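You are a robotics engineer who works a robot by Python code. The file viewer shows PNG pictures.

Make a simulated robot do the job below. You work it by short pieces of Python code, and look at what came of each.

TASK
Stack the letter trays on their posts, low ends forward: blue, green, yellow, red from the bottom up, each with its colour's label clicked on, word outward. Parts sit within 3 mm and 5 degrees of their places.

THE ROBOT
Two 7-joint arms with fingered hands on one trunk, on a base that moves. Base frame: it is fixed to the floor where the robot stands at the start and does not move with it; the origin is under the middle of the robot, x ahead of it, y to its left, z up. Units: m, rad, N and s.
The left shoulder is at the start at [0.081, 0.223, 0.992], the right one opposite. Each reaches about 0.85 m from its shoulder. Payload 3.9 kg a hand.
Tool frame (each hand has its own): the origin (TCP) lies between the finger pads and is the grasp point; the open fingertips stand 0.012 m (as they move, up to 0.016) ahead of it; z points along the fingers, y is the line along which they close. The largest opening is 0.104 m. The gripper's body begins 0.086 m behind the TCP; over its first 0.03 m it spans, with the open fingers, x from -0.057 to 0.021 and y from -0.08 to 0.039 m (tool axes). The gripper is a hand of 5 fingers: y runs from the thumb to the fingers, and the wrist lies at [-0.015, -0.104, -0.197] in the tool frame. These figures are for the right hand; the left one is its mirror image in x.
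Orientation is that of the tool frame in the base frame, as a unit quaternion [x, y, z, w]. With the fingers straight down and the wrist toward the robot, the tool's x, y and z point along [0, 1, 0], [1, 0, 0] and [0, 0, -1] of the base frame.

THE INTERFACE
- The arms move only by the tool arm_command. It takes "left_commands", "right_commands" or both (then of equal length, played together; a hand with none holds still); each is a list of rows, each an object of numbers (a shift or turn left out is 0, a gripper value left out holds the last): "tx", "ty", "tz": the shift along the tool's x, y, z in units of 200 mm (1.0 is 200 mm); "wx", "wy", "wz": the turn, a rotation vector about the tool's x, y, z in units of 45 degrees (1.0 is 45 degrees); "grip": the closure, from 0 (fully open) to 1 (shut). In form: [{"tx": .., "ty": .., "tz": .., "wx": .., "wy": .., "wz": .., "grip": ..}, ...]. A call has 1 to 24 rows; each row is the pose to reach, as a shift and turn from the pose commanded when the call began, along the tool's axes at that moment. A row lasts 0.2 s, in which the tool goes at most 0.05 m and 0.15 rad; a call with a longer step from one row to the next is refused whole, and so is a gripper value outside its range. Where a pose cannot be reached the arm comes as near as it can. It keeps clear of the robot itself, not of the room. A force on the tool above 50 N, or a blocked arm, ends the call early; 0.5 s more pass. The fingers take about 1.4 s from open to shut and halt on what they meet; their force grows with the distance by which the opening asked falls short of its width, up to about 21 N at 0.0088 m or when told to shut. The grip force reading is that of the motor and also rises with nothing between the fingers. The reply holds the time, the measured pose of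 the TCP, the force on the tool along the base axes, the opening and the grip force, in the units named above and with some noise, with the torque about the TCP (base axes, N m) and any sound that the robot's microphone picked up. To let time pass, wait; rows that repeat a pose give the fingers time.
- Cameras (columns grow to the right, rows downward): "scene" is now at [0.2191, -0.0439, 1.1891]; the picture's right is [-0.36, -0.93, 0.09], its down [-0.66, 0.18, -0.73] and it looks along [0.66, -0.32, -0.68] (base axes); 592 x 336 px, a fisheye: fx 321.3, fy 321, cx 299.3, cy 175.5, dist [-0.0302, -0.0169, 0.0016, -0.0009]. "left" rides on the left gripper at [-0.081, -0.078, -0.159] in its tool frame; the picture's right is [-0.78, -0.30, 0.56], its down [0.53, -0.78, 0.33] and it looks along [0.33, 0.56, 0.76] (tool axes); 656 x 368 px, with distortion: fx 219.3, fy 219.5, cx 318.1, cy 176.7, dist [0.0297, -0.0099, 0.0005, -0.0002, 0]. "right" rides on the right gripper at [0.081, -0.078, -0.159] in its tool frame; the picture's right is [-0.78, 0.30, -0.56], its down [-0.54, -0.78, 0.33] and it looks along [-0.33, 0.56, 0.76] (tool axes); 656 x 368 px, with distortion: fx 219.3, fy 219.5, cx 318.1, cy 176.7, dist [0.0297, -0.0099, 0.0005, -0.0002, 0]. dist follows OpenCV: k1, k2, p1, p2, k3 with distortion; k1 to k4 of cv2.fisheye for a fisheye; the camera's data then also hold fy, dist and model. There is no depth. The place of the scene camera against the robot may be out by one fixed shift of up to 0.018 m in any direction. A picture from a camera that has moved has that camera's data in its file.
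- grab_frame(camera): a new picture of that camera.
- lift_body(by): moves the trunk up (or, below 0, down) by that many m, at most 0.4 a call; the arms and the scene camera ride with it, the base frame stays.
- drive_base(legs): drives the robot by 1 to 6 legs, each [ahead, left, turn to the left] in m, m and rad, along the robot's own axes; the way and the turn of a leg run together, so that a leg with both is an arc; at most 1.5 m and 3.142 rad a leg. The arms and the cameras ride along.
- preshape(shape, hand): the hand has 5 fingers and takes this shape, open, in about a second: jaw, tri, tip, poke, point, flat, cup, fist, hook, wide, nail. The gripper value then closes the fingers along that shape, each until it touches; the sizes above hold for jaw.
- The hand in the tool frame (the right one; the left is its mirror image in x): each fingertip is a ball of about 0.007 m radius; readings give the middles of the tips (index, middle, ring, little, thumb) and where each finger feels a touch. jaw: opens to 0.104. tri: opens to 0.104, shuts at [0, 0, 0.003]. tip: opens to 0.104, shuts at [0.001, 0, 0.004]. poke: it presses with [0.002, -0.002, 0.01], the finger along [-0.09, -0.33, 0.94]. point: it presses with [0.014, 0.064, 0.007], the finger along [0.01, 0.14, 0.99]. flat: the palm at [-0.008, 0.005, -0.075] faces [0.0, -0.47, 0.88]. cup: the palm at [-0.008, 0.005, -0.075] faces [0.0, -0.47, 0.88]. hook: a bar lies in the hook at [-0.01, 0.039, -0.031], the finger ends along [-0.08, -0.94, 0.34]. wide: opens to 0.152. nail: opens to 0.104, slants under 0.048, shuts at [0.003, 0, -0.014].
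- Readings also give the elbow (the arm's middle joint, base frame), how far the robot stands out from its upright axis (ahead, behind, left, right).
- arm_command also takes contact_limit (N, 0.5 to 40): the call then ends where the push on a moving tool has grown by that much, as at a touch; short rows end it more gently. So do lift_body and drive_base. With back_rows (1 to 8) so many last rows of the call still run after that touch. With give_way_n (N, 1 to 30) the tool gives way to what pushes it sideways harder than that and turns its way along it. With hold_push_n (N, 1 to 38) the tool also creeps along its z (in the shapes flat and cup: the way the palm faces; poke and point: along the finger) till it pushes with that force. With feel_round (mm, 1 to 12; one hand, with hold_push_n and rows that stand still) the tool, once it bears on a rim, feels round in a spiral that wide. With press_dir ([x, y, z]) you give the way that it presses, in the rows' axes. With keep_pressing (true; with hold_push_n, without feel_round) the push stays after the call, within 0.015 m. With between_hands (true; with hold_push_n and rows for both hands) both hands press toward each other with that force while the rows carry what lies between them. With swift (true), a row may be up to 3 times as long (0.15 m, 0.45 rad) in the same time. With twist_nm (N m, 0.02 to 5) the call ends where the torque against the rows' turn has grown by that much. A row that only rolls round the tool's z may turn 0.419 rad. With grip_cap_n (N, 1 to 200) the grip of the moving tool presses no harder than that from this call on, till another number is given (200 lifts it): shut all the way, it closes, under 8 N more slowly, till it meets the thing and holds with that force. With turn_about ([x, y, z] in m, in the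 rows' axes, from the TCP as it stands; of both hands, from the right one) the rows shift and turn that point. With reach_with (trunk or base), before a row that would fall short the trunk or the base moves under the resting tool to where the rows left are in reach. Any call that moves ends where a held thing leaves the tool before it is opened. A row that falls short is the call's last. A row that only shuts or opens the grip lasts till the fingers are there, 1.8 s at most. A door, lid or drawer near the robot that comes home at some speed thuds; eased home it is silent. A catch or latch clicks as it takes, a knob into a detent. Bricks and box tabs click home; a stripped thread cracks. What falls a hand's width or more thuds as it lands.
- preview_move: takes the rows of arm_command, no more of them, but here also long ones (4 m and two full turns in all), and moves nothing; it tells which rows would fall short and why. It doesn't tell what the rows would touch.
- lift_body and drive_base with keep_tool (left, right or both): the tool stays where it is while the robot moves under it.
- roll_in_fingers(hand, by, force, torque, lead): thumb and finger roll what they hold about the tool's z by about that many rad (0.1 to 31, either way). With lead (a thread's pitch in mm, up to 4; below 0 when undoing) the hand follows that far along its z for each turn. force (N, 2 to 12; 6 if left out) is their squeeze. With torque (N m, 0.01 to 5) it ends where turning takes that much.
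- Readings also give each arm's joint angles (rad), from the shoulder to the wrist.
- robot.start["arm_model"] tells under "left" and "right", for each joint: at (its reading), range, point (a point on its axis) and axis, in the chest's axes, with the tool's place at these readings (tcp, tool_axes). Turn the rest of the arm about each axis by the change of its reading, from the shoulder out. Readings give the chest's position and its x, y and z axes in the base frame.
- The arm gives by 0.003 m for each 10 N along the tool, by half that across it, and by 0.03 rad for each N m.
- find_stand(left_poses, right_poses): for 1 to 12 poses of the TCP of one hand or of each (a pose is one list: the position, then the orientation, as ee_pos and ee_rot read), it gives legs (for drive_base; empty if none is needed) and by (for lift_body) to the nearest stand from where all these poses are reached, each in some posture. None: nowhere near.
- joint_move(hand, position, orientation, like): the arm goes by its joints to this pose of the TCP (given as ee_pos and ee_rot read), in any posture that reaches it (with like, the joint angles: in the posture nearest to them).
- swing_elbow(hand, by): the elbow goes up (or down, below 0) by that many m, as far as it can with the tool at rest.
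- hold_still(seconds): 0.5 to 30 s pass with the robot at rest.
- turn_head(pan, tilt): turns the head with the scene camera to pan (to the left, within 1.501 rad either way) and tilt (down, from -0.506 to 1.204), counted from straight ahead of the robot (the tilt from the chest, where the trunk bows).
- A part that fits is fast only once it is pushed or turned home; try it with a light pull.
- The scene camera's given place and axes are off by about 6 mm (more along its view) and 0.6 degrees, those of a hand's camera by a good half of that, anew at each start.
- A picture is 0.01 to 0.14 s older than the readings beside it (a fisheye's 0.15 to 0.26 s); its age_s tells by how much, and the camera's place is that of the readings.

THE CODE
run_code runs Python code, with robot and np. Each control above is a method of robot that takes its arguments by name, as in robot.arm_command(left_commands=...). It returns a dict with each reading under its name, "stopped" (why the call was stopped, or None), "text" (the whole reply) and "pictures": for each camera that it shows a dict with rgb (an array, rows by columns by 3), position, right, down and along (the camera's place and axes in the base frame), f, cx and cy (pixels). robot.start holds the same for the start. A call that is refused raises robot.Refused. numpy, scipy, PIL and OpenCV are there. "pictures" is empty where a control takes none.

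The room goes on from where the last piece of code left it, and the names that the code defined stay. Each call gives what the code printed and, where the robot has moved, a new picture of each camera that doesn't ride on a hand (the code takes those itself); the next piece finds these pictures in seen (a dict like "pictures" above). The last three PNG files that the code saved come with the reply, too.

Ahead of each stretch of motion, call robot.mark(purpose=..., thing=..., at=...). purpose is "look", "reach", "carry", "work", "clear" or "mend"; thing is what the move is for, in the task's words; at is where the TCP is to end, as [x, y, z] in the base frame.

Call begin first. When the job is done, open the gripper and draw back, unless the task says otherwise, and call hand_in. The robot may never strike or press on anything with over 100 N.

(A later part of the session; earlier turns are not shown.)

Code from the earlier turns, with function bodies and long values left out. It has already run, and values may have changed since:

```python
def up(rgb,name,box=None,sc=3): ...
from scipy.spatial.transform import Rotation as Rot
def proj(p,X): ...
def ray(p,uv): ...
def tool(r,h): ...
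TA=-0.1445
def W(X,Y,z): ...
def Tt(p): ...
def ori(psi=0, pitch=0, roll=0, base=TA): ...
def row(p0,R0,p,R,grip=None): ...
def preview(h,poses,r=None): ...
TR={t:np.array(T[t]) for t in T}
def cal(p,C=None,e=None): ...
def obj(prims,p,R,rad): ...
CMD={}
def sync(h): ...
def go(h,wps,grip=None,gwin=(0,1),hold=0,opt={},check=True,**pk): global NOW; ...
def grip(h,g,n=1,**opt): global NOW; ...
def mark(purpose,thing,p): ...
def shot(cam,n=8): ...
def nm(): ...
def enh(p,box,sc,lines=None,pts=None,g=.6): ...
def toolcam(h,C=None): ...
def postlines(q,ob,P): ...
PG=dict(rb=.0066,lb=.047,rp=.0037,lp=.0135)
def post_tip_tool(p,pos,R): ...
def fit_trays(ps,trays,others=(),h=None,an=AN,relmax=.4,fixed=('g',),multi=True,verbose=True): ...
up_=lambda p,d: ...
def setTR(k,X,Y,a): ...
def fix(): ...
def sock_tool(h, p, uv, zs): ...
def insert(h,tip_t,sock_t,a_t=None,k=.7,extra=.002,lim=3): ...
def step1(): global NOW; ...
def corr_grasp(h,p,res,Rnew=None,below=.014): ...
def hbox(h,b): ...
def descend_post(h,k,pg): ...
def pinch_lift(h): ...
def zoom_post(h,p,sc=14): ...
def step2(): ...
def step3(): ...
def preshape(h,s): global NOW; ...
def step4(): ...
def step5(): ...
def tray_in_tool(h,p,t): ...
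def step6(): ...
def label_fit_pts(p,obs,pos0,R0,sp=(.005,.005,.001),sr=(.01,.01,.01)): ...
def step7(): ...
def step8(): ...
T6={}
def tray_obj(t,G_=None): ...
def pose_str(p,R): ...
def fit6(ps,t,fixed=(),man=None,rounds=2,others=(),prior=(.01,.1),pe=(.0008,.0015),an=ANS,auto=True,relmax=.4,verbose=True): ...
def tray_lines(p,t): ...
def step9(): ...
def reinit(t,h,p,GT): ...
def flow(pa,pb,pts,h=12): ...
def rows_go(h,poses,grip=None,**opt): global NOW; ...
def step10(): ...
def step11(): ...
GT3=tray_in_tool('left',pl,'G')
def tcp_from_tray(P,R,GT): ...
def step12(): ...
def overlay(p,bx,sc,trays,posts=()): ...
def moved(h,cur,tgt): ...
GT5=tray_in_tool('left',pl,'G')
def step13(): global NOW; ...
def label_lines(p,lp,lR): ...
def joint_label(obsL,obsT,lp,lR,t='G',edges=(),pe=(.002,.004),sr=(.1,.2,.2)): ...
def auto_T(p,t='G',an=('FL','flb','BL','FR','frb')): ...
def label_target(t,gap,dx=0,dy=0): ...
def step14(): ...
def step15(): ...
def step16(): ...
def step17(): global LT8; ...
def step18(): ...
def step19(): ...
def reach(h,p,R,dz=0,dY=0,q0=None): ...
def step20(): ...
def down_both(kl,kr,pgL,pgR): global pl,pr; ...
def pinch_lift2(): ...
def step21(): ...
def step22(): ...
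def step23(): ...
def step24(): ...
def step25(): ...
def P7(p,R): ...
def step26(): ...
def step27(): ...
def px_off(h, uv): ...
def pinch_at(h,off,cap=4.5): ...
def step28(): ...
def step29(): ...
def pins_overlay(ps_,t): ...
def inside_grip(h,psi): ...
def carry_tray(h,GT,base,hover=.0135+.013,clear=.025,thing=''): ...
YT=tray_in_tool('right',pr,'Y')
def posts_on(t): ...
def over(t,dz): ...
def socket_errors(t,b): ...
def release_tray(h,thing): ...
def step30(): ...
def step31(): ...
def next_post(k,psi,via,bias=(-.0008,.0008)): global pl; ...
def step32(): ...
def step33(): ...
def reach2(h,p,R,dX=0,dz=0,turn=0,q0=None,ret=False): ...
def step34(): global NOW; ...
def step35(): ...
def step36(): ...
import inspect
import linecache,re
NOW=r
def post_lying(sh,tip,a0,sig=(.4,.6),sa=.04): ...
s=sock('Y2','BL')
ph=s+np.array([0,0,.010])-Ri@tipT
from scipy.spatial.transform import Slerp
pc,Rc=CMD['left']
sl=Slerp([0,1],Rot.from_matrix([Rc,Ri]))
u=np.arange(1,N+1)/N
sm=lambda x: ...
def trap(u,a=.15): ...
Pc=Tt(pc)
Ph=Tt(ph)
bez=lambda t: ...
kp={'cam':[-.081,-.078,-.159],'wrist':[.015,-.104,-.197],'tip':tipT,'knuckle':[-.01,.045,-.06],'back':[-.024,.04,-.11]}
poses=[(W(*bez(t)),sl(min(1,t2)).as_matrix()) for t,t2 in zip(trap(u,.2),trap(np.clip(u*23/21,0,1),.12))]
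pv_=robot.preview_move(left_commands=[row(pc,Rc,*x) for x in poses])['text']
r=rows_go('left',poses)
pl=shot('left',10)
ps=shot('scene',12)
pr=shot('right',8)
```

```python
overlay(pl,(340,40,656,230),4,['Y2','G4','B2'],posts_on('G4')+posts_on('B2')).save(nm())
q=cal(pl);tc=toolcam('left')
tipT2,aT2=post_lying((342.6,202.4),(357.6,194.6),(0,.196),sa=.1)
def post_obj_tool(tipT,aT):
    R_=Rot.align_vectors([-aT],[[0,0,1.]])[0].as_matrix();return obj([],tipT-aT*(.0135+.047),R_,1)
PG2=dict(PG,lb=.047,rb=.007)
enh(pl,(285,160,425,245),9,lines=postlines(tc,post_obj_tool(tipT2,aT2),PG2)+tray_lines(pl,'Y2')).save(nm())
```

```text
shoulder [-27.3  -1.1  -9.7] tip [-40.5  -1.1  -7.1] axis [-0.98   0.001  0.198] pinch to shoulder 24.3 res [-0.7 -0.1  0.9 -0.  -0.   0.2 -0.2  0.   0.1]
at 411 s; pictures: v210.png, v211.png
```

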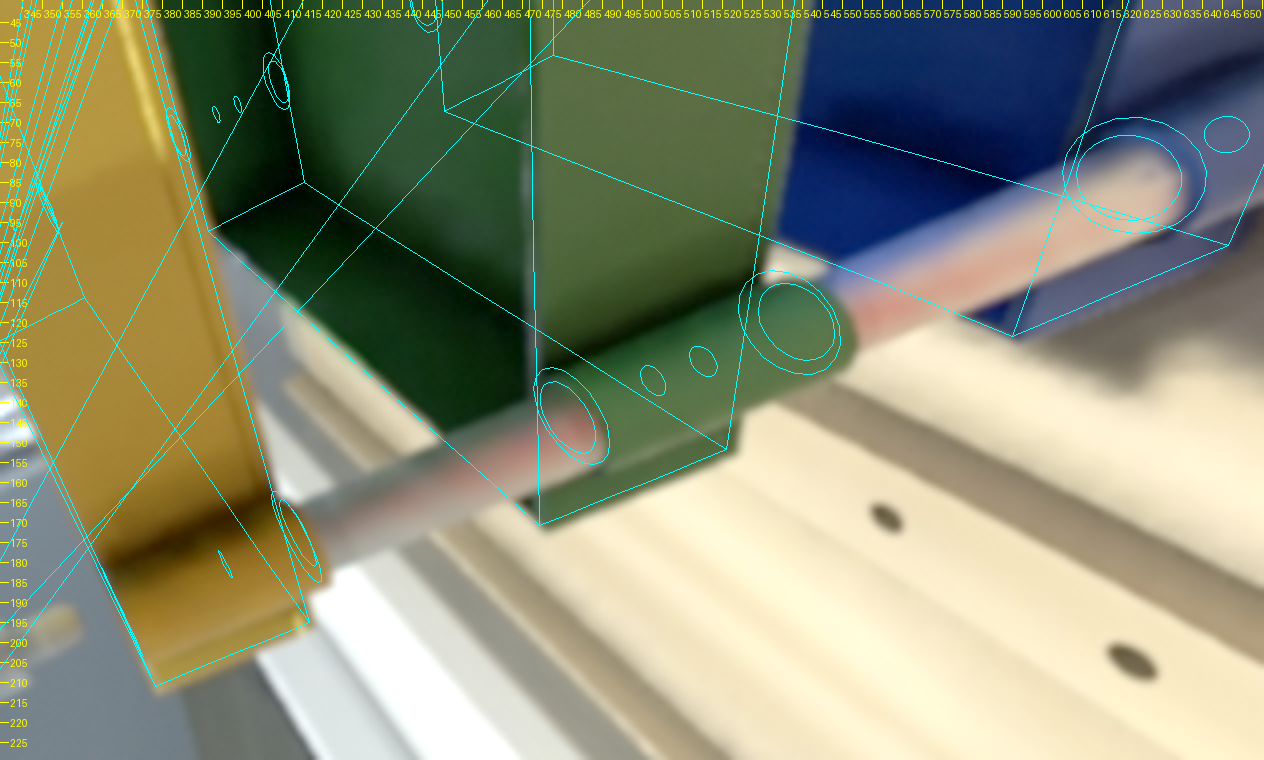

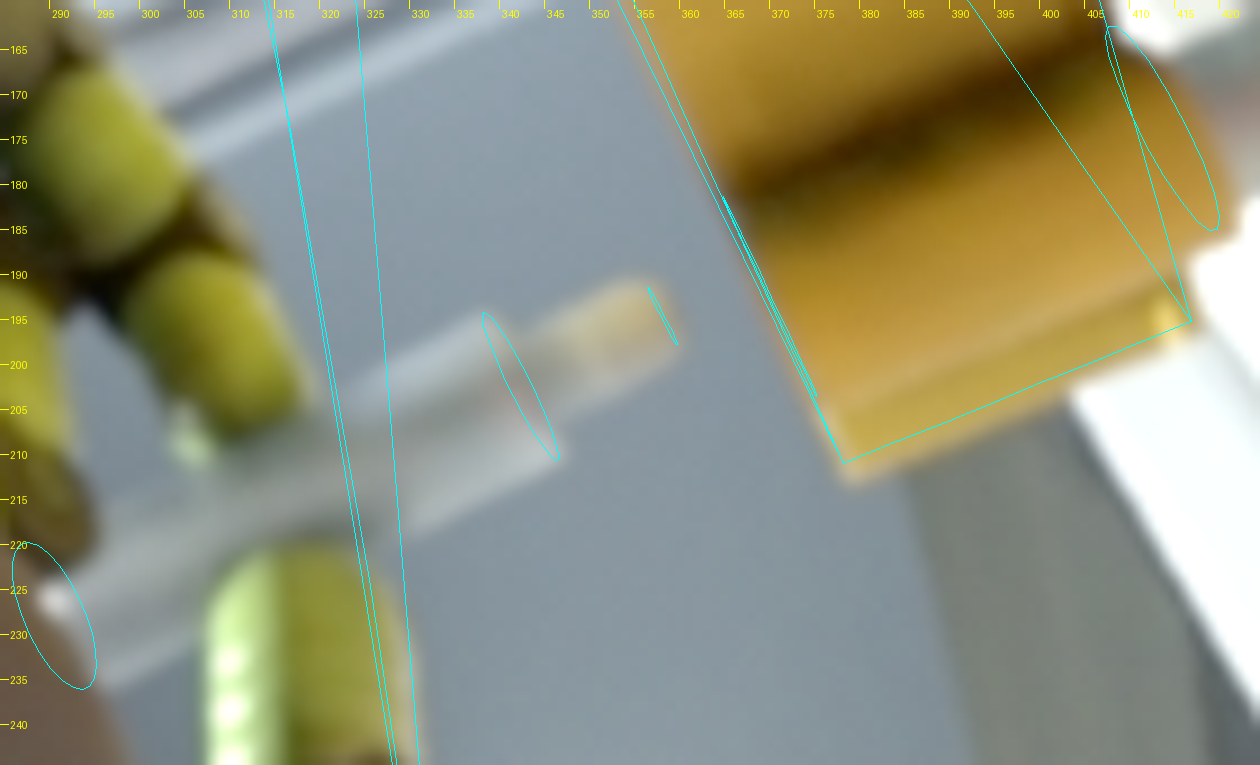

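```python
h='left'
s_t0=post_tip_tool(pl,s,np.eye(3))[0];uv0=np.array(proj(tc,s_t0)).reshape(2);print(uv0)
d_=np.array(ray(tc,uv0+np.array([.7,1.5]))).reshape(3);d_/=np.linalg.norm(d_);s_t=tc['position']+d_*np.linalg.norm(s_t0-tc['position'])
pc,Rc=CMD[h];Rm=tool(NOW,h)[1];d=Rm@(s_t-tipT2);print('socket - tip',Tt(d)*1000,'lean',np.degrees(Tt(Rm@aT2)))
tipw=Rm@tipT2;dR=Rot.from_rotvec(.8*np.cross(Rm@aT2,[0,0,-1.])).as_matrix();Rn=dR@Rc
p1=pc+tipw-dR@tipw+d+np.array([0,0,.003])
mark('mend','fallen post',up_(p1,-.0165))
r=go(h,[(p1,Rn)],step=.004)
pl=shot('left',10)
enh(pl,(285,160,425,245),9,lines=postlines(tc,post_obj_tool(tipT2,aT2),PG2)).save(nm())
```

```text
[370.0318 192.3851]
socket - tip [ 0.9574  3.6244 -8.7866] lean [ -1.3992  -2.2521 -57.2344]
left t 411.7 T [ 679.5 -272.7 1048.6] rot [ 51.3 -74.  -89.8] F [0.1 0.4 0. ] M [-0.    0.01 -0.02] w 0.0083 gf 4.7 elb [0.4  0.16 1.15] stop None
   > left_touch: [[-0.0046, 0.0062, -0.0148], -, -, -, [-0.0026, -0.0083, -0.0146]]
   > left joints allow a turn about the tool's z of: [0.873, -1.745]
at 412 s; pictures: scene, v212.png
```

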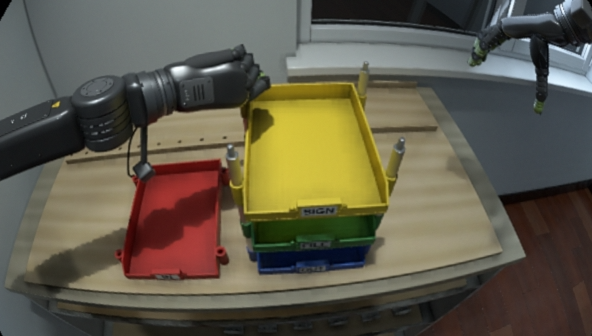

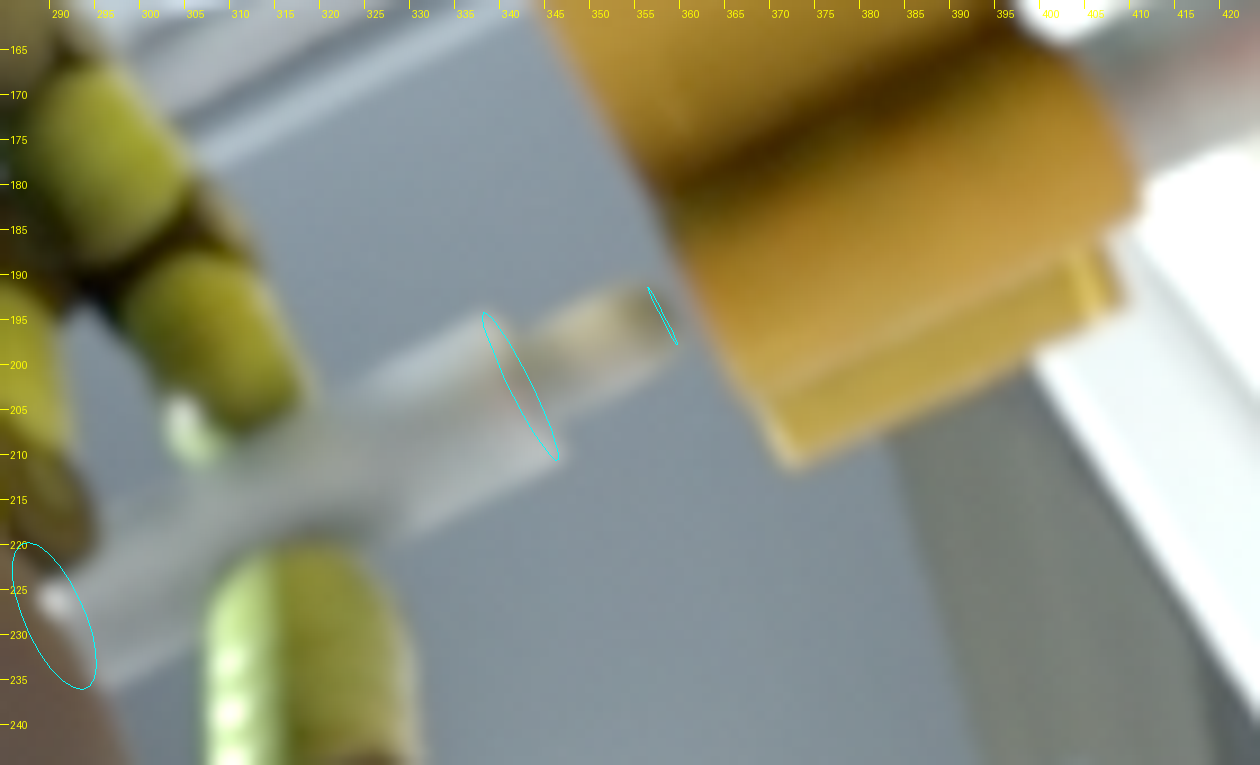

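```python
pc,Rc=CMD[h];z0=tool(NOW,h)[0][2]
r=go(h,[(up_(pc,-.0195)+W(.0003,.0003,0),Rc)],step=.003,opt=dict(contact_limit=2.5))
print('sank',(z0-tool(r,h)[0][2])*1000)
pl=shot('left',10)
enh(pl,(285,160,425,245),9,lines=postlines(tc,post_obj_tool(tipT2,aT2),PG2)).save(nm())
```

```text
left t 414.1 T [ 679.9 -272.3 1032.4] rot [ 51.  -74.  -89.8] F [-0.8 -0.1  2.2] M [-0.02  0.03  0.01] w 0.0083 gf 5.0 elb [0.4  0.16 1.13] stop stopped in row 9 (left hand): the force on the tool changed by as much as was asked; the commanded pose now lies on the row's line, as far along as the tool got
   > left_touch: [[-0.0038, 0.0066, -0.0135], -, -, -, [-0.003, -0.008, -0.0158]]
   > left joints allow a turn about the tool's z of: [0.873, -1.571]
   > stopped in row 9 (left hand): the force on the tool changed by as much as was asked; the commanded pose now lies on the row's line, as far along as the tool got
sank 16.199999999999992
at 414 s; pictures: scene, v213.png
```

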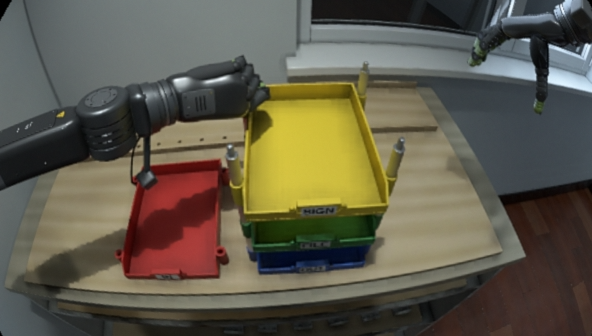

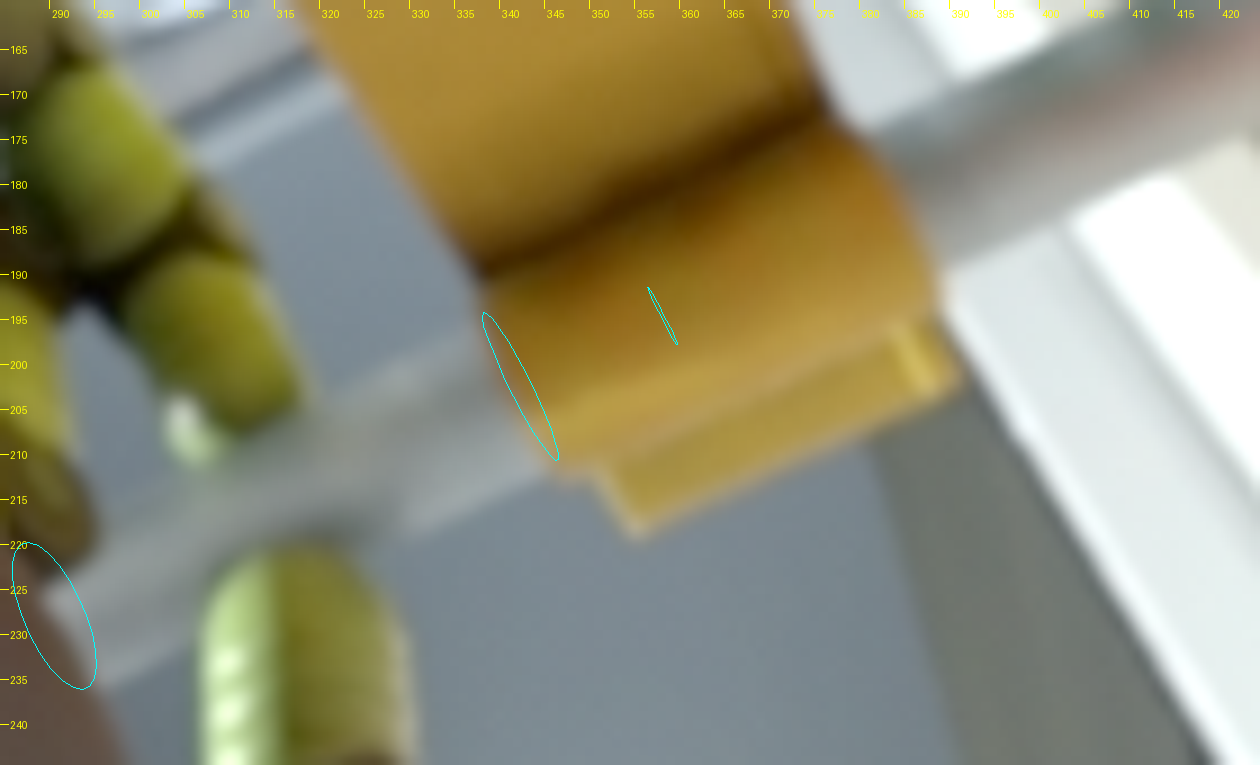

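```python
for P_ in [(.578,-.118,.92),(.578,-.118,.823),(.578,-.118,1.11),(.578,-.356,1.11),(.578,-.356,1.063),(.578,-.356,1.16)]:
    print(P_,[reach('left',W(*P_),ori(-91,-2.5),dz=dz)[:60] for dz in (0,.06)])
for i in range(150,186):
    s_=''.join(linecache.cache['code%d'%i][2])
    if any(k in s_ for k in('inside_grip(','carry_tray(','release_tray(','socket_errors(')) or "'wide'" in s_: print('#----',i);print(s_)
```

```text
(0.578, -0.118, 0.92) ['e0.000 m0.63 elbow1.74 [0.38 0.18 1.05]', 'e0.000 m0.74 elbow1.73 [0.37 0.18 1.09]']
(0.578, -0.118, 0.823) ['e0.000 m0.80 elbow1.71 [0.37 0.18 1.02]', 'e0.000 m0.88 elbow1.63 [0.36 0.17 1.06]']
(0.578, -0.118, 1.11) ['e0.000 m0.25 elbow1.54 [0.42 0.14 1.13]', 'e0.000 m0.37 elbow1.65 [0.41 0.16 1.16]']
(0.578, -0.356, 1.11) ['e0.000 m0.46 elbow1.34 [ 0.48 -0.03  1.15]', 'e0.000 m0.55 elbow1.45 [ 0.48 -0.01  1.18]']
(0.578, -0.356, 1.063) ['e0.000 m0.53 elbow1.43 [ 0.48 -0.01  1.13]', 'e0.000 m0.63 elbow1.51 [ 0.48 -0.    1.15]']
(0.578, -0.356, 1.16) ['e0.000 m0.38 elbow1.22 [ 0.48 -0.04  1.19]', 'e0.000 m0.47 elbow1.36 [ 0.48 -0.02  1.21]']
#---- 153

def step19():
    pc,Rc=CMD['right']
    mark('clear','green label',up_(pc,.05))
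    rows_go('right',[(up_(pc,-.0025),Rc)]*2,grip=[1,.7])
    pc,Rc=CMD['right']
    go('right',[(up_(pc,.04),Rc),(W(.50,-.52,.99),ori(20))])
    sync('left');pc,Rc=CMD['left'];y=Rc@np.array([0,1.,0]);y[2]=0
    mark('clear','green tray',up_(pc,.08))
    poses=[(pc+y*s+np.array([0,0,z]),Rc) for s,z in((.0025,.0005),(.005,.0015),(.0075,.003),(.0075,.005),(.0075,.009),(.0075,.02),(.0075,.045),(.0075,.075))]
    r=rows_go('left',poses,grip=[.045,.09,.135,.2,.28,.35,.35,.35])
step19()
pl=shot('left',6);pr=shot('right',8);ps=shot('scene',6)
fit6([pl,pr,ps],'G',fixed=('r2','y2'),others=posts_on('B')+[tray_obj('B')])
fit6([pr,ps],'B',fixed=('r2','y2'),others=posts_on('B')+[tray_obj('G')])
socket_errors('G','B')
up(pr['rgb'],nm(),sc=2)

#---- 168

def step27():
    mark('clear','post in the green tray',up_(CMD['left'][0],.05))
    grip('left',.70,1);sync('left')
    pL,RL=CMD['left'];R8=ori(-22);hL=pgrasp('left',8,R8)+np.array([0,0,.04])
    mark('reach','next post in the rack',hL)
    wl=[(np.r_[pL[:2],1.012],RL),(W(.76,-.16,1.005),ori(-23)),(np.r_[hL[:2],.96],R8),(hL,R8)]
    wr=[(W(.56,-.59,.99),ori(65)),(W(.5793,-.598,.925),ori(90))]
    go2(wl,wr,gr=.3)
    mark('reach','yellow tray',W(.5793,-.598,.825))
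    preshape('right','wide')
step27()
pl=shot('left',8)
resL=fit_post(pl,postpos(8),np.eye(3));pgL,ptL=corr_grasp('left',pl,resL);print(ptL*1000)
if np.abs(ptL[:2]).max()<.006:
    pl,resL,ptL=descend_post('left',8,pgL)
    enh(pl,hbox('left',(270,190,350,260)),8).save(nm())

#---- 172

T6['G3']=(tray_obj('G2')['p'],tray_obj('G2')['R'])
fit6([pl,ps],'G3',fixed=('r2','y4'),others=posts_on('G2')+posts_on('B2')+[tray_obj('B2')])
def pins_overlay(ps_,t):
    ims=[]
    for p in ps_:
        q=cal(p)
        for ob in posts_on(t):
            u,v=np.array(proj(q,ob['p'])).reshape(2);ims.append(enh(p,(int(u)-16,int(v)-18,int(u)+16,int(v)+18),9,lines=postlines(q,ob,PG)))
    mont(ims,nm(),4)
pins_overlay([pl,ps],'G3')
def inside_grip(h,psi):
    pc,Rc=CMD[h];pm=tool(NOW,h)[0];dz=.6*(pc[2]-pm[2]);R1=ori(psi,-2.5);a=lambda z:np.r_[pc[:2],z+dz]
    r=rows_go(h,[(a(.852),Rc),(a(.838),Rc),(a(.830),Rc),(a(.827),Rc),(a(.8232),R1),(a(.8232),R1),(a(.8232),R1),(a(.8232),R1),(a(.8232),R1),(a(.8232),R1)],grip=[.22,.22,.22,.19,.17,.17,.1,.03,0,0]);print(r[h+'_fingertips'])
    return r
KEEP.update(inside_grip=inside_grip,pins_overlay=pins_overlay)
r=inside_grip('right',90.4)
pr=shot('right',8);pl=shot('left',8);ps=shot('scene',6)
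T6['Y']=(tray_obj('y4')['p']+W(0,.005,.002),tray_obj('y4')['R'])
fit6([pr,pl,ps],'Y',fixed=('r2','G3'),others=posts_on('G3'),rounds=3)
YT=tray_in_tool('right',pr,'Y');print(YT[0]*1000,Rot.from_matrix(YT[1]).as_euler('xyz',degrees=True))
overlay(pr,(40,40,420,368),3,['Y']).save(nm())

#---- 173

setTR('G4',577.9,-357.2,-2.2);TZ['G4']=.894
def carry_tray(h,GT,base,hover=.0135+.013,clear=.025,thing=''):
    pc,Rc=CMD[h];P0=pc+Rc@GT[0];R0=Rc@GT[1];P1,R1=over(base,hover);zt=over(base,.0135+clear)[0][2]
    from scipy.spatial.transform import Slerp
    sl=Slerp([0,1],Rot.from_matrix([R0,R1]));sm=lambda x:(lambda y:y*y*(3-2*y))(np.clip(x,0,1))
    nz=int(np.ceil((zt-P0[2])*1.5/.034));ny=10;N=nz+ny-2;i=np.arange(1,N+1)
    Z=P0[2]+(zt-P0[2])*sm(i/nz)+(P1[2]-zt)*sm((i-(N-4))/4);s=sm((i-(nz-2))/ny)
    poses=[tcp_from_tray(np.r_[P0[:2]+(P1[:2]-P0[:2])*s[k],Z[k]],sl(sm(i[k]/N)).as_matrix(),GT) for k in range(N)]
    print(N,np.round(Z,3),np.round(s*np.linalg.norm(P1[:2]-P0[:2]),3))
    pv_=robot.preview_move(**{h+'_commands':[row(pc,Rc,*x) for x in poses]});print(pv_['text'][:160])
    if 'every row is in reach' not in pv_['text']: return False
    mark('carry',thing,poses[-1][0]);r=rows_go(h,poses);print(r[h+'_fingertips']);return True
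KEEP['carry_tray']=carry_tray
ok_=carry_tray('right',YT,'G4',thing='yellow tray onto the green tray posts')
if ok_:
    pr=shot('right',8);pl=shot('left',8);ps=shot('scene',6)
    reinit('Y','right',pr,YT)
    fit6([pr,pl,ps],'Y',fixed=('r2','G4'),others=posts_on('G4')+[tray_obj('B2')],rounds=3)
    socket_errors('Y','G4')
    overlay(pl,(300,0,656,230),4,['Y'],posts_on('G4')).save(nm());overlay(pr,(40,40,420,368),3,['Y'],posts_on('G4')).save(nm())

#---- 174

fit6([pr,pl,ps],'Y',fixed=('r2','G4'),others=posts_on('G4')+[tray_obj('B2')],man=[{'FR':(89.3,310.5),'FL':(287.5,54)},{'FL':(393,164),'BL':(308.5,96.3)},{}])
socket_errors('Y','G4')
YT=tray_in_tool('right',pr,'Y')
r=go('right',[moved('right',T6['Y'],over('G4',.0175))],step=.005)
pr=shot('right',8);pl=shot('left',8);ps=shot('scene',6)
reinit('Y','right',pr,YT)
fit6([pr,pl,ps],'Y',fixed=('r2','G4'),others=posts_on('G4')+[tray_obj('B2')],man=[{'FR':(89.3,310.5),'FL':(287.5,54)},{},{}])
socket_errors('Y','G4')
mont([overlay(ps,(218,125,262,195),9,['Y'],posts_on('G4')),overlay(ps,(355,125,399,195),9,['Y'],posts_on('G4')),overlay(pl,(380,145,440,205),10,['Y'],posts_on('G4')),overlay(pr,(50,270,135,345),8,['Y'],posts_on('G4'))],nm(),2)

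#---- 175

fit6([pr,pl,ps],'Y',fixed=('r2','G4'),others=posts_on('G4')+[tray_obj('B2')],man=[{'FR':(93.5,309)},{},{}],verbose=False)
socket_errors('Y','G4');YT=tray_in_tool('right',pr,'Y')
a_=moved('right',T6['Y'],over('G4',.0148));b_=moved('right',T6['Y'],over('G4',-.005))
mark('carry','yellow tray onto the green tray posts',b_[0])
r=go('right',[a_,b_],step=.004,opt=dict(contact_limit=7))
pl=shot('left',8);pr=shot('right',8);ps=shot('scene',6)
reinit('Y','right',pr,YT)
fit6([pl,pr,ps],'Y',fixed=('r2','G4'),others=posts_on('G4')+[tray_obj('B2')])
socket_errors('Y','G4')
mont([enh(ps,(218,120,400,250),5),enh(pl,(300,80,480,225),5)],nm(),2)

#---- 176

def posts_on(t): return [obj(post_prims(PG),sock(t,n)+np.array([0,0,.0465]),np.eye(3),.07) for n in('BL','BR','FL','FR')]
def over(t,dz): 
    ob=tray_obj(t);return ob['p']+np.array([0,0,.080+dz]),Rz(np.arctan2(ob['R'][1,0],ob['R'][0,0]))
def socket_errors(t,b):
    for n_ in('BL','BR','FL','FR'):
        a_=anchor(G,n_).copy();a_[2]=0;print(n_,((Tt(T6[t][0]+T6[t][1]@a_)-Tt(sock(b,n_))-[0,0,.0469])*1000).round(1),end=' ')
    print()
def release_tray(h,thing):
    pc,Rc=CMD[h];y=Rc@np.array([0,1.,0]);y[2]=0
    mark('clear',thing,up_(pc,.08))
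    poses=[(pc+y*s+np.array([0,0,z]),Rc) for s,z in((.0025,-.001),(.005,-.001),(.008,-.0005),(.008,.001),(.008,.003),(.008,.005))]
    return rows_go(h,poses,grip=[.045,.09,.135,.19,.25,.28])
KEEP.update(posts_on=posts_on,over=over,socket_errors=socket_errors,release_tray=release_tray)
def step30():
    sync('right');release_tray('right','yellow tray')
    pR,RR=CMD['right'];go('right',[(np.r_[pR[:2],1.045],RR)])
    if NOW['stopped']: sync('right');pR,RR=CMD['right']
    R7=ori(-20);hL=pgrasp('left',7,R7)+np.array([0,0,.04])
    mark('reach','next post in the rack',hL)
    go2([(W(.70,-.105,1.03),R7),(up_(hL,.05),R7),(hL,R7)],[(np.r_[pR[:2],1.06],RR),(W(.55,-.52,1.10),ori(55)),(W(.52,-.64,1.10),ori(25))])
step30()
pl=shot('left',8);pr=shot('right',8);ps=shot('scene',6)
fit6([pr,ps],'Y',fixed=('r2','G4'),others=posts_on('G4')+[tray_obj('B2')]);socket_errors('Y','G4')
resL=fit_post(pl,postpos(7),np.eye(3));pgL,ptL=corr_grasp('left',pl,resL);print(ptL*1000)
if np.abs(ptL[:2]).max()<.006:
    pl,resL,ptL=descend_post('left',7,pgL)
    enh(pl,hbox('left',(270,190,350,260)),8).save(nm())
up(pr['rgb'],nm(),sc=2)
at 414 s; pictures: none, as the robot has not moved
```

```python
h='left';sync(h);pc,Rc=CMD[h];zt=Rc[:,2]
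mark('clear','post in the yellow tray',pc-zt*.045)
r=grip(h,.70,1);print(r['left_fingertips']);sync(h);pc,Rc=CMD[h]
hov=W(.5783,-.1165,.925);Rh=ori(-90)
sl=Slerp([0,1],Rot.from_matrix([Rc,Rh]))
wps=[(pc-zt*.04+W(0,.001,.002),Rc),(W(.60,-.215,1.045),sl(.3).as_matrix()),(W(.58,-.13,1.0),sl(.8).as_matrix()),(hov,Rh)]
mark('reach','red tray',W(.5783,-.1165,.823))
r=go(h,wps,step=.03,opt=dict(grip_cap_n=200))
if r['stopped'] is None:
    preshape(h,'wide')
pl=shot('left',8);ps=shot('scene',8);pr=shot('right',8)
up(pl['rgb'],nm(),sc=2);up(ps['rgb'],nm(),sc=2)
```

```text
left t 415.7 T [ 680.2 -272.2 1032. ] rot [ 51.  -74.  -89.8] F [ 0.5  0.1 -0.8] M [ 0.   -0.01  0.  ] w 0.0314 gf 0.1 elb [0.4  0.16 1.13] stop None
   > left_mean force: [-0.11, 0.01, 0.45]
   > right_mean force: [-0.01, 0.09, -0.21]
   > left joints allow a turn about the tool's z of: [0.873, -1.571]
   tips [[-0.0019, 0.0234, -0.0138], [0.0085, -0.004, -0.0468], [0.0251, -0.0073, -0.0561], [0.0362, -0.0089, -0.0622], [-0.0015, -0.0236, -0.0149]]
[[-0.0019, 0.0234, -0.0138], [0.0085, -0.004, -0.0468], [0.0251, -0.0073, -0.0561], [0.0362, -0.0089, -0.0622], [-0.0015, -0.0236, -0.0149]]
left t 419.9 T [ 576.9 -114.2  924.1] rot [  0.3  -0.1 -90. ] F [ 1.  -0.1 -0.3] M [-0.02  0.03  0.05] w 0.0314 gf 0.1 elb [0.36 0.16 1.23] stop None
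   > left joints allow a turn about the tool's z of: [5.585, -0.524]
left t 420.8 T [ 577.  -114.4  924.2] rot [  0.3  -0.1 -90. ] F [0.2 0.1 0.3] M [-0.02 -0.02 -0.03] w 0.1493 gf 0.0 elb [0.37 0.16 1.23] stop None
[[-0.0066, 0.0814, -0.0141], [0.0109, 0.0771, -0.011], [0.0277, 0.0763, -0.0123], [0.0469, 0.0704, -0.0291], [0.001, -0.0826, -0.0126]]
at 421 s; pictures: scene, v214.png, v215.png
```

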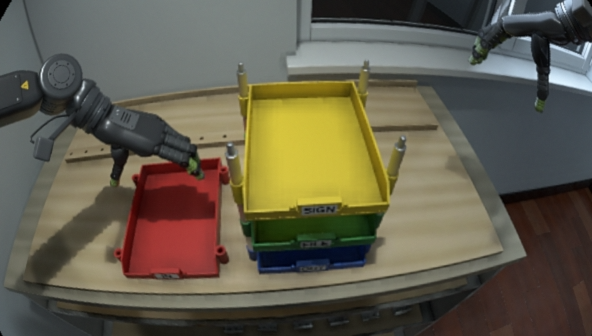

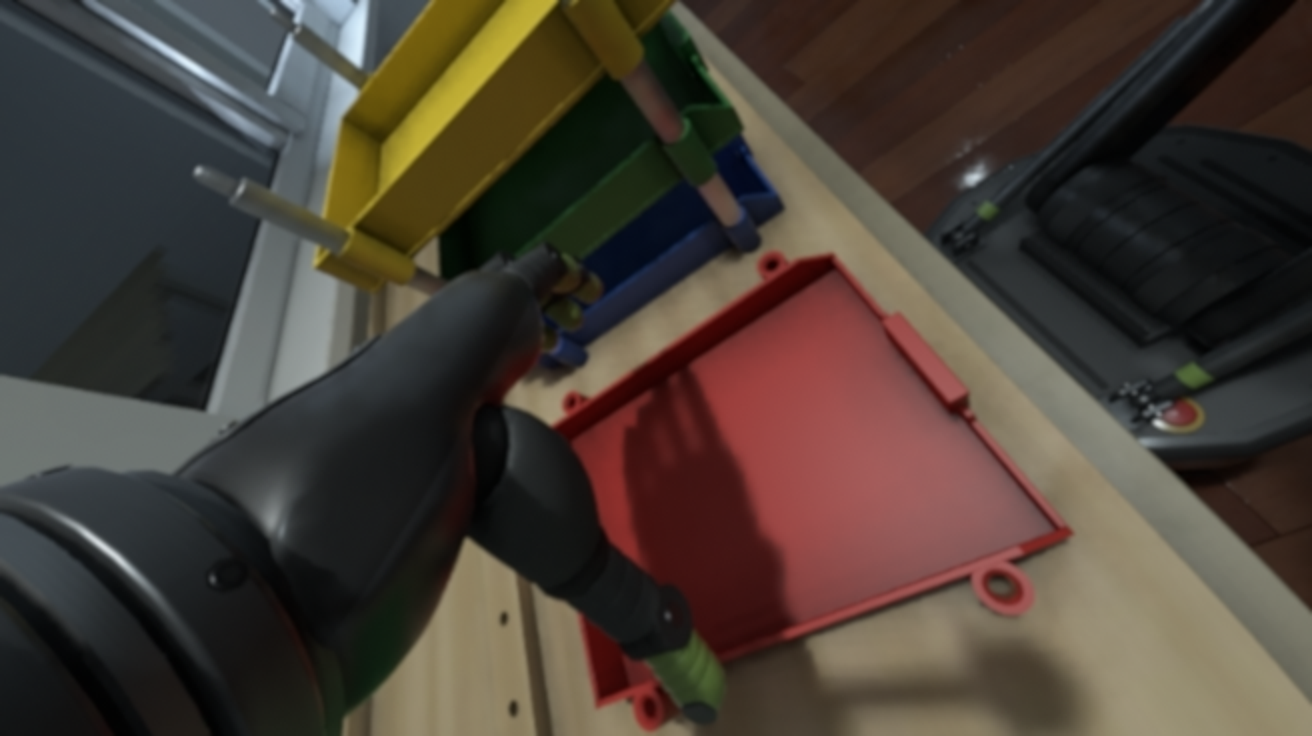

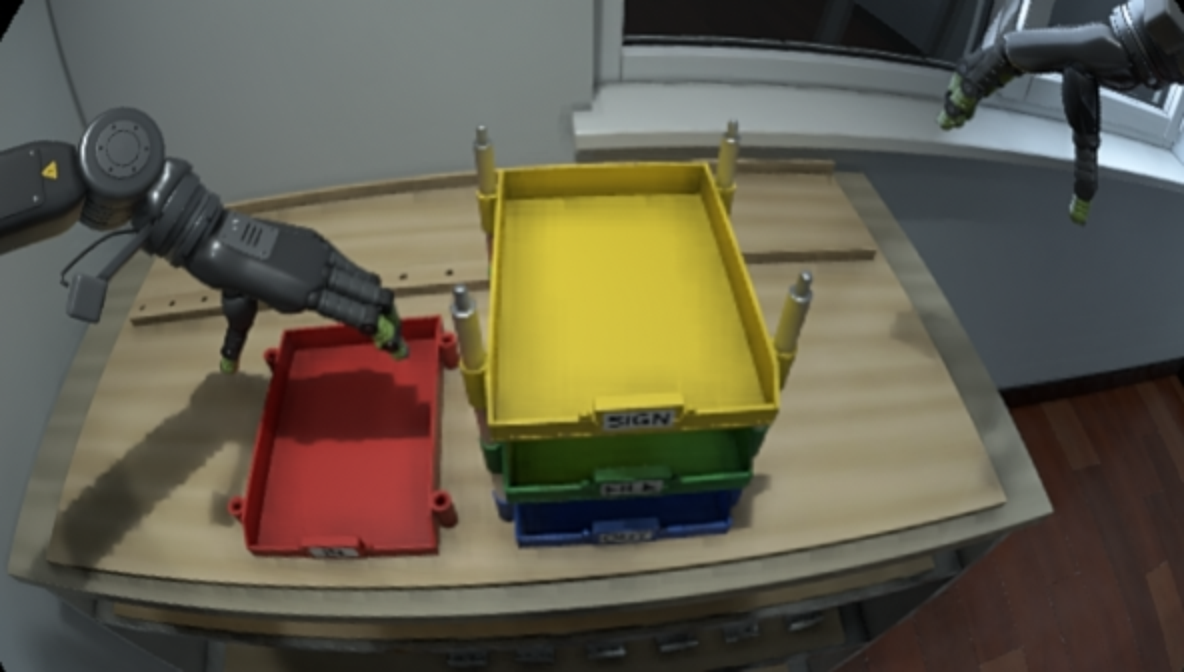

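```python
TR['r3']=TR['r2'].copy();fit_trays([pl],['r3'],fixed=())
tt,tRt=tray_in_tool('left',pl,'r3');print(tt*1000,Rot.from_matrix(tRt).as_euler('xyz',degrees=True))
print('refs',GT3[0]*1000,GT5[0]*1000,YT[0]*1000)
print(np.degrees(TR['r3'][2]-TA),Tt(tray_obj('r3')['p']))
overlay(pl,(240,100,560,368),4,['r3']).save(nm())
```

```text
r3 [ 578.9 -118.4] 0.1
left 6 [-0.2 -0.1 -0.3 -0.1 -0.7  0.4]
rms 1.44
[  0.9828   2.4548 110.7946] [179.8993  -0.1325  -0.0601]
refs [-0.4004  6.076   6.6297] [-4.0351  8.638   7.8464] [0.5743 8.0273 4.8126]
0.09656537447869495 [ 0.5789 -0.1184  0.8142]
at 421 s; pictures: v216.png
```

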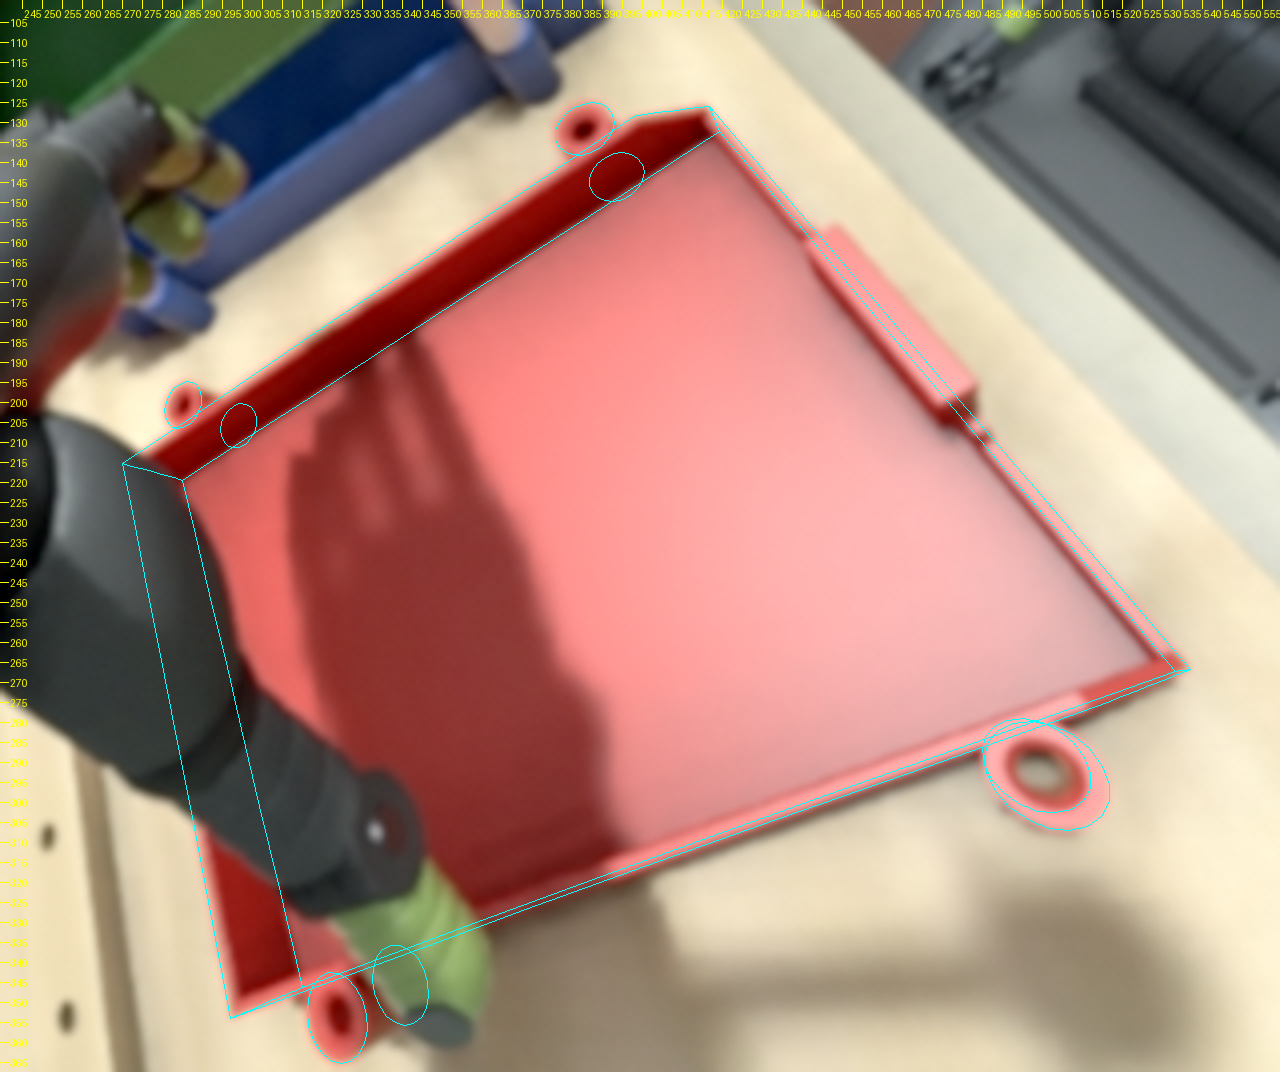

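```python
def step40():
    pc,Rc=CMD['left'];Rm=tool(NOW,'left')[1];yaw=np.degrees(TR['r3'][2]-TA)
    pt_=pc+Rm@(tt-np.array([0,.0015,0]));pt_[2]=.868;print(Tt(pt_))
    R1=ori(-90+yaw,-2.5);R2=ori(-92,-2.5)
    pv_=preview('left',[(np.r_[pt_[:2],.823],R1),(np.r_[pt_[:2],.95],R1),(np.r_[pt_[:2],1.10],R1),(W(.578,-.24,1.10),R2),(W(.578,-.35,1.10),R2),(W(.578,-.35,1.058),R2),(W(.578,-.35,1.14),R2)])['text'];print(pv_[:400])
    if 'every row is in reach' not in pv_: return False
    mark('reach','red tray',np.r_[pt_[:2],.823])
    r=go('left',[(pt_,ori(-90+yaw))],grip=.22,gwin=(0,.7),step=.015);print(r['left_fingertips'])
    return True
ok_=step40()
if ok_:
    pl=shot('left',8);TR['r4']=TR['r3'].copy();fit_trays([pl],['r4'],fixed=());print(tray_in_tool('left',pl,'r4')[0]*1000)
    overlay(pl,(180,40,620,368),3,['r4']).save(nm())
```

```text
[ 0.5797 -0.1172  0.868 ]
every row is in reach
left fingertips at the last pose, as now bent (base frame): [[0.502, -0.511, 1.151], [0.52, -0.51, 1.148], [0.536, -0.512, 1.15], [0.556, -0.51, 1.167], [0.538, -0.352, 1.157]]
left t 422.5 T [ 581.8 -117.5  868.4] rot [  0.4  -0.2 -89.9] F [ 0.1  0.3 -0.3] M [0.   0.   0.01] w 0.1195 gf 0.1 elb [0.38 0.17 1.18] stop None
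   > left joints allow a turn about the tool's z of: [5.411, -0.524]
[[-0.0056, 0.0657, -0.0012], [0.0112, 0.0655, 0.0001], [0.0266, 0.0665, -0.0038], [0.0426, 0.0639, -0.0241], [0.0003, -0.0664, -0.0032]]
r4 [ 577.9 -118.2] 0.1
left 3 [ 0.5  0.3  0.8 -0.3  0.1  0.1]
rms 0.42
[-2.9856 -0.1985 53.9735]
at 422 s; pictures: scene, v217.png
```

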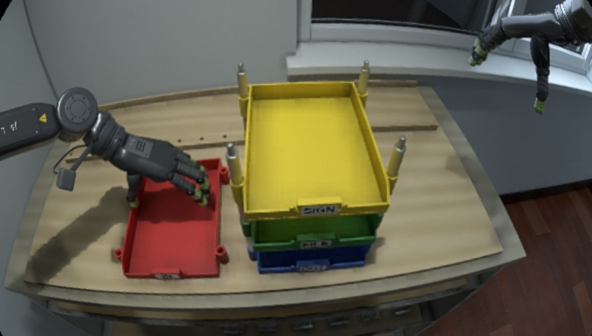

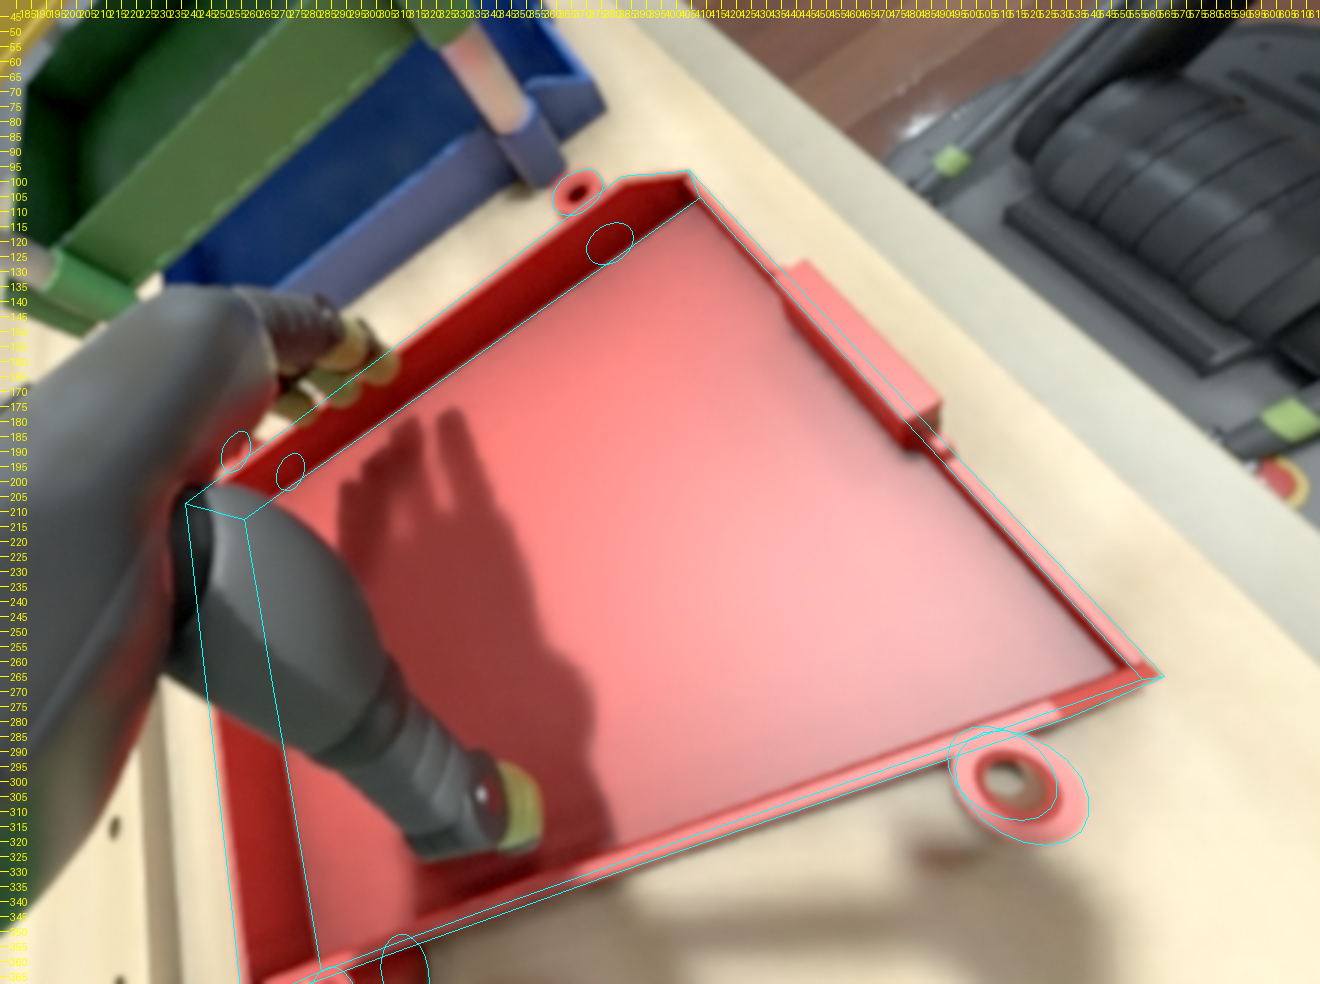

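```python
def inside_grip2(h,psi,off):
    pc,Rc=CMD[h];pm=tool(NOW,h)[0];dz=.6*(pc[2]-pm[2]);R1=ori(psi,-2.5);c=pc+Rc@np.array([off[0],off[1],0]);a=lambda z:np.r_[c[:2],z+dz]
    r=rows_go(h,[(a(.852),Rc),(a(.838),Rc),(a(.830),Rc),(a(.827),Rc),(a(.8232),R1),(a(.8232),R1),(a(.8232),R1),(a(.8232),R1),(a(.8232),R1),(a(.8232),R1)],grip=[.22,.22,.22,.19,.17,.17,.1,.03,0,0]);print(r[h+'_fingertips'])
    return r
r=inside_grip2('left',-89.9,(-.0025,-.0017))
pl=shot('left',8);ps=shot('scene',6);pr=shot('right',8)
T6['R']=(tray_obj('r4')['p']+W(0,-.004,.001),tray_obj('r4')['R'])
fit6([pl,ps],'R',fixed=('Y2',),others=posts_on('Y2')+[tray_obj('G4'),tray_obj('B2')],rounds=3)
RT=tray_in_tool('left',pl,'R');print(RT[0]*1000,Rot.from_matrix(RT[1]).as_euler('xyz',degrees=True))
overlay(pl,(200,20,656,368),3,['R']).save(nm())
```

```text
left t 425.6 T [ 578.1 -115.1  820.7] rot [  2.2   1.8 -89.9] F [-0.3 -1.  -2.9] M [ 0.   -0.02  0.  ] w 0.1486 gf 0.0 elb [0.39 0.16 1.16] stop None
   > left_mean force: [-0.03, 0.28, -1.69]
   > left_touch: [[-0.0074, 0.0879, -0.0141], [0.0102, 0.087, -0.0265], [0.0241, 0.0879, -0.0189], -, [-0.0004, -0.0759, -0.0037]]
   > right_mean force: [0.08, 0.0, -0.12]
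   > left joints allow a turn about the tool's z of: [5.411, -0.349]
[[-0.0058, 0.0817, -0.0137], [0.0098, 0.0748, -0.0086], [0.027, 0.0808, -0.0158], [0.0459, 0.0779, -0.0383], [0.0024, -0.0669, -0.005]]
R pos [ 579.7 -120.9  817.5] rpy [ 0.61 -0.94 -1.29] sd [0.6 0.5 0.9] [0.45 0.29 0.2 ] rms 1.09
  left ['R:FR', 'R:frb'] [ 0.2  0.3  0.  -0.3  0.1  0.2]
  scene ['R:BL', 'R:BR', 'R:FL', 'R:FR', 'R:brt', 'R:flb', 'R:frb', 'Y2:BL', 'Y2:BR', 'Y2:FL', 'Y2:FR', 'Y2:blt', 'Y2:flb', 'Y2:frb'] [ 0.4  0.2  0.1 -0.6  0.8  0.6]
[3.1373 7.0495 4.2391] [178.0874   0.7682   1.3321]
at 426 s; pictures: scene, v218.png
```

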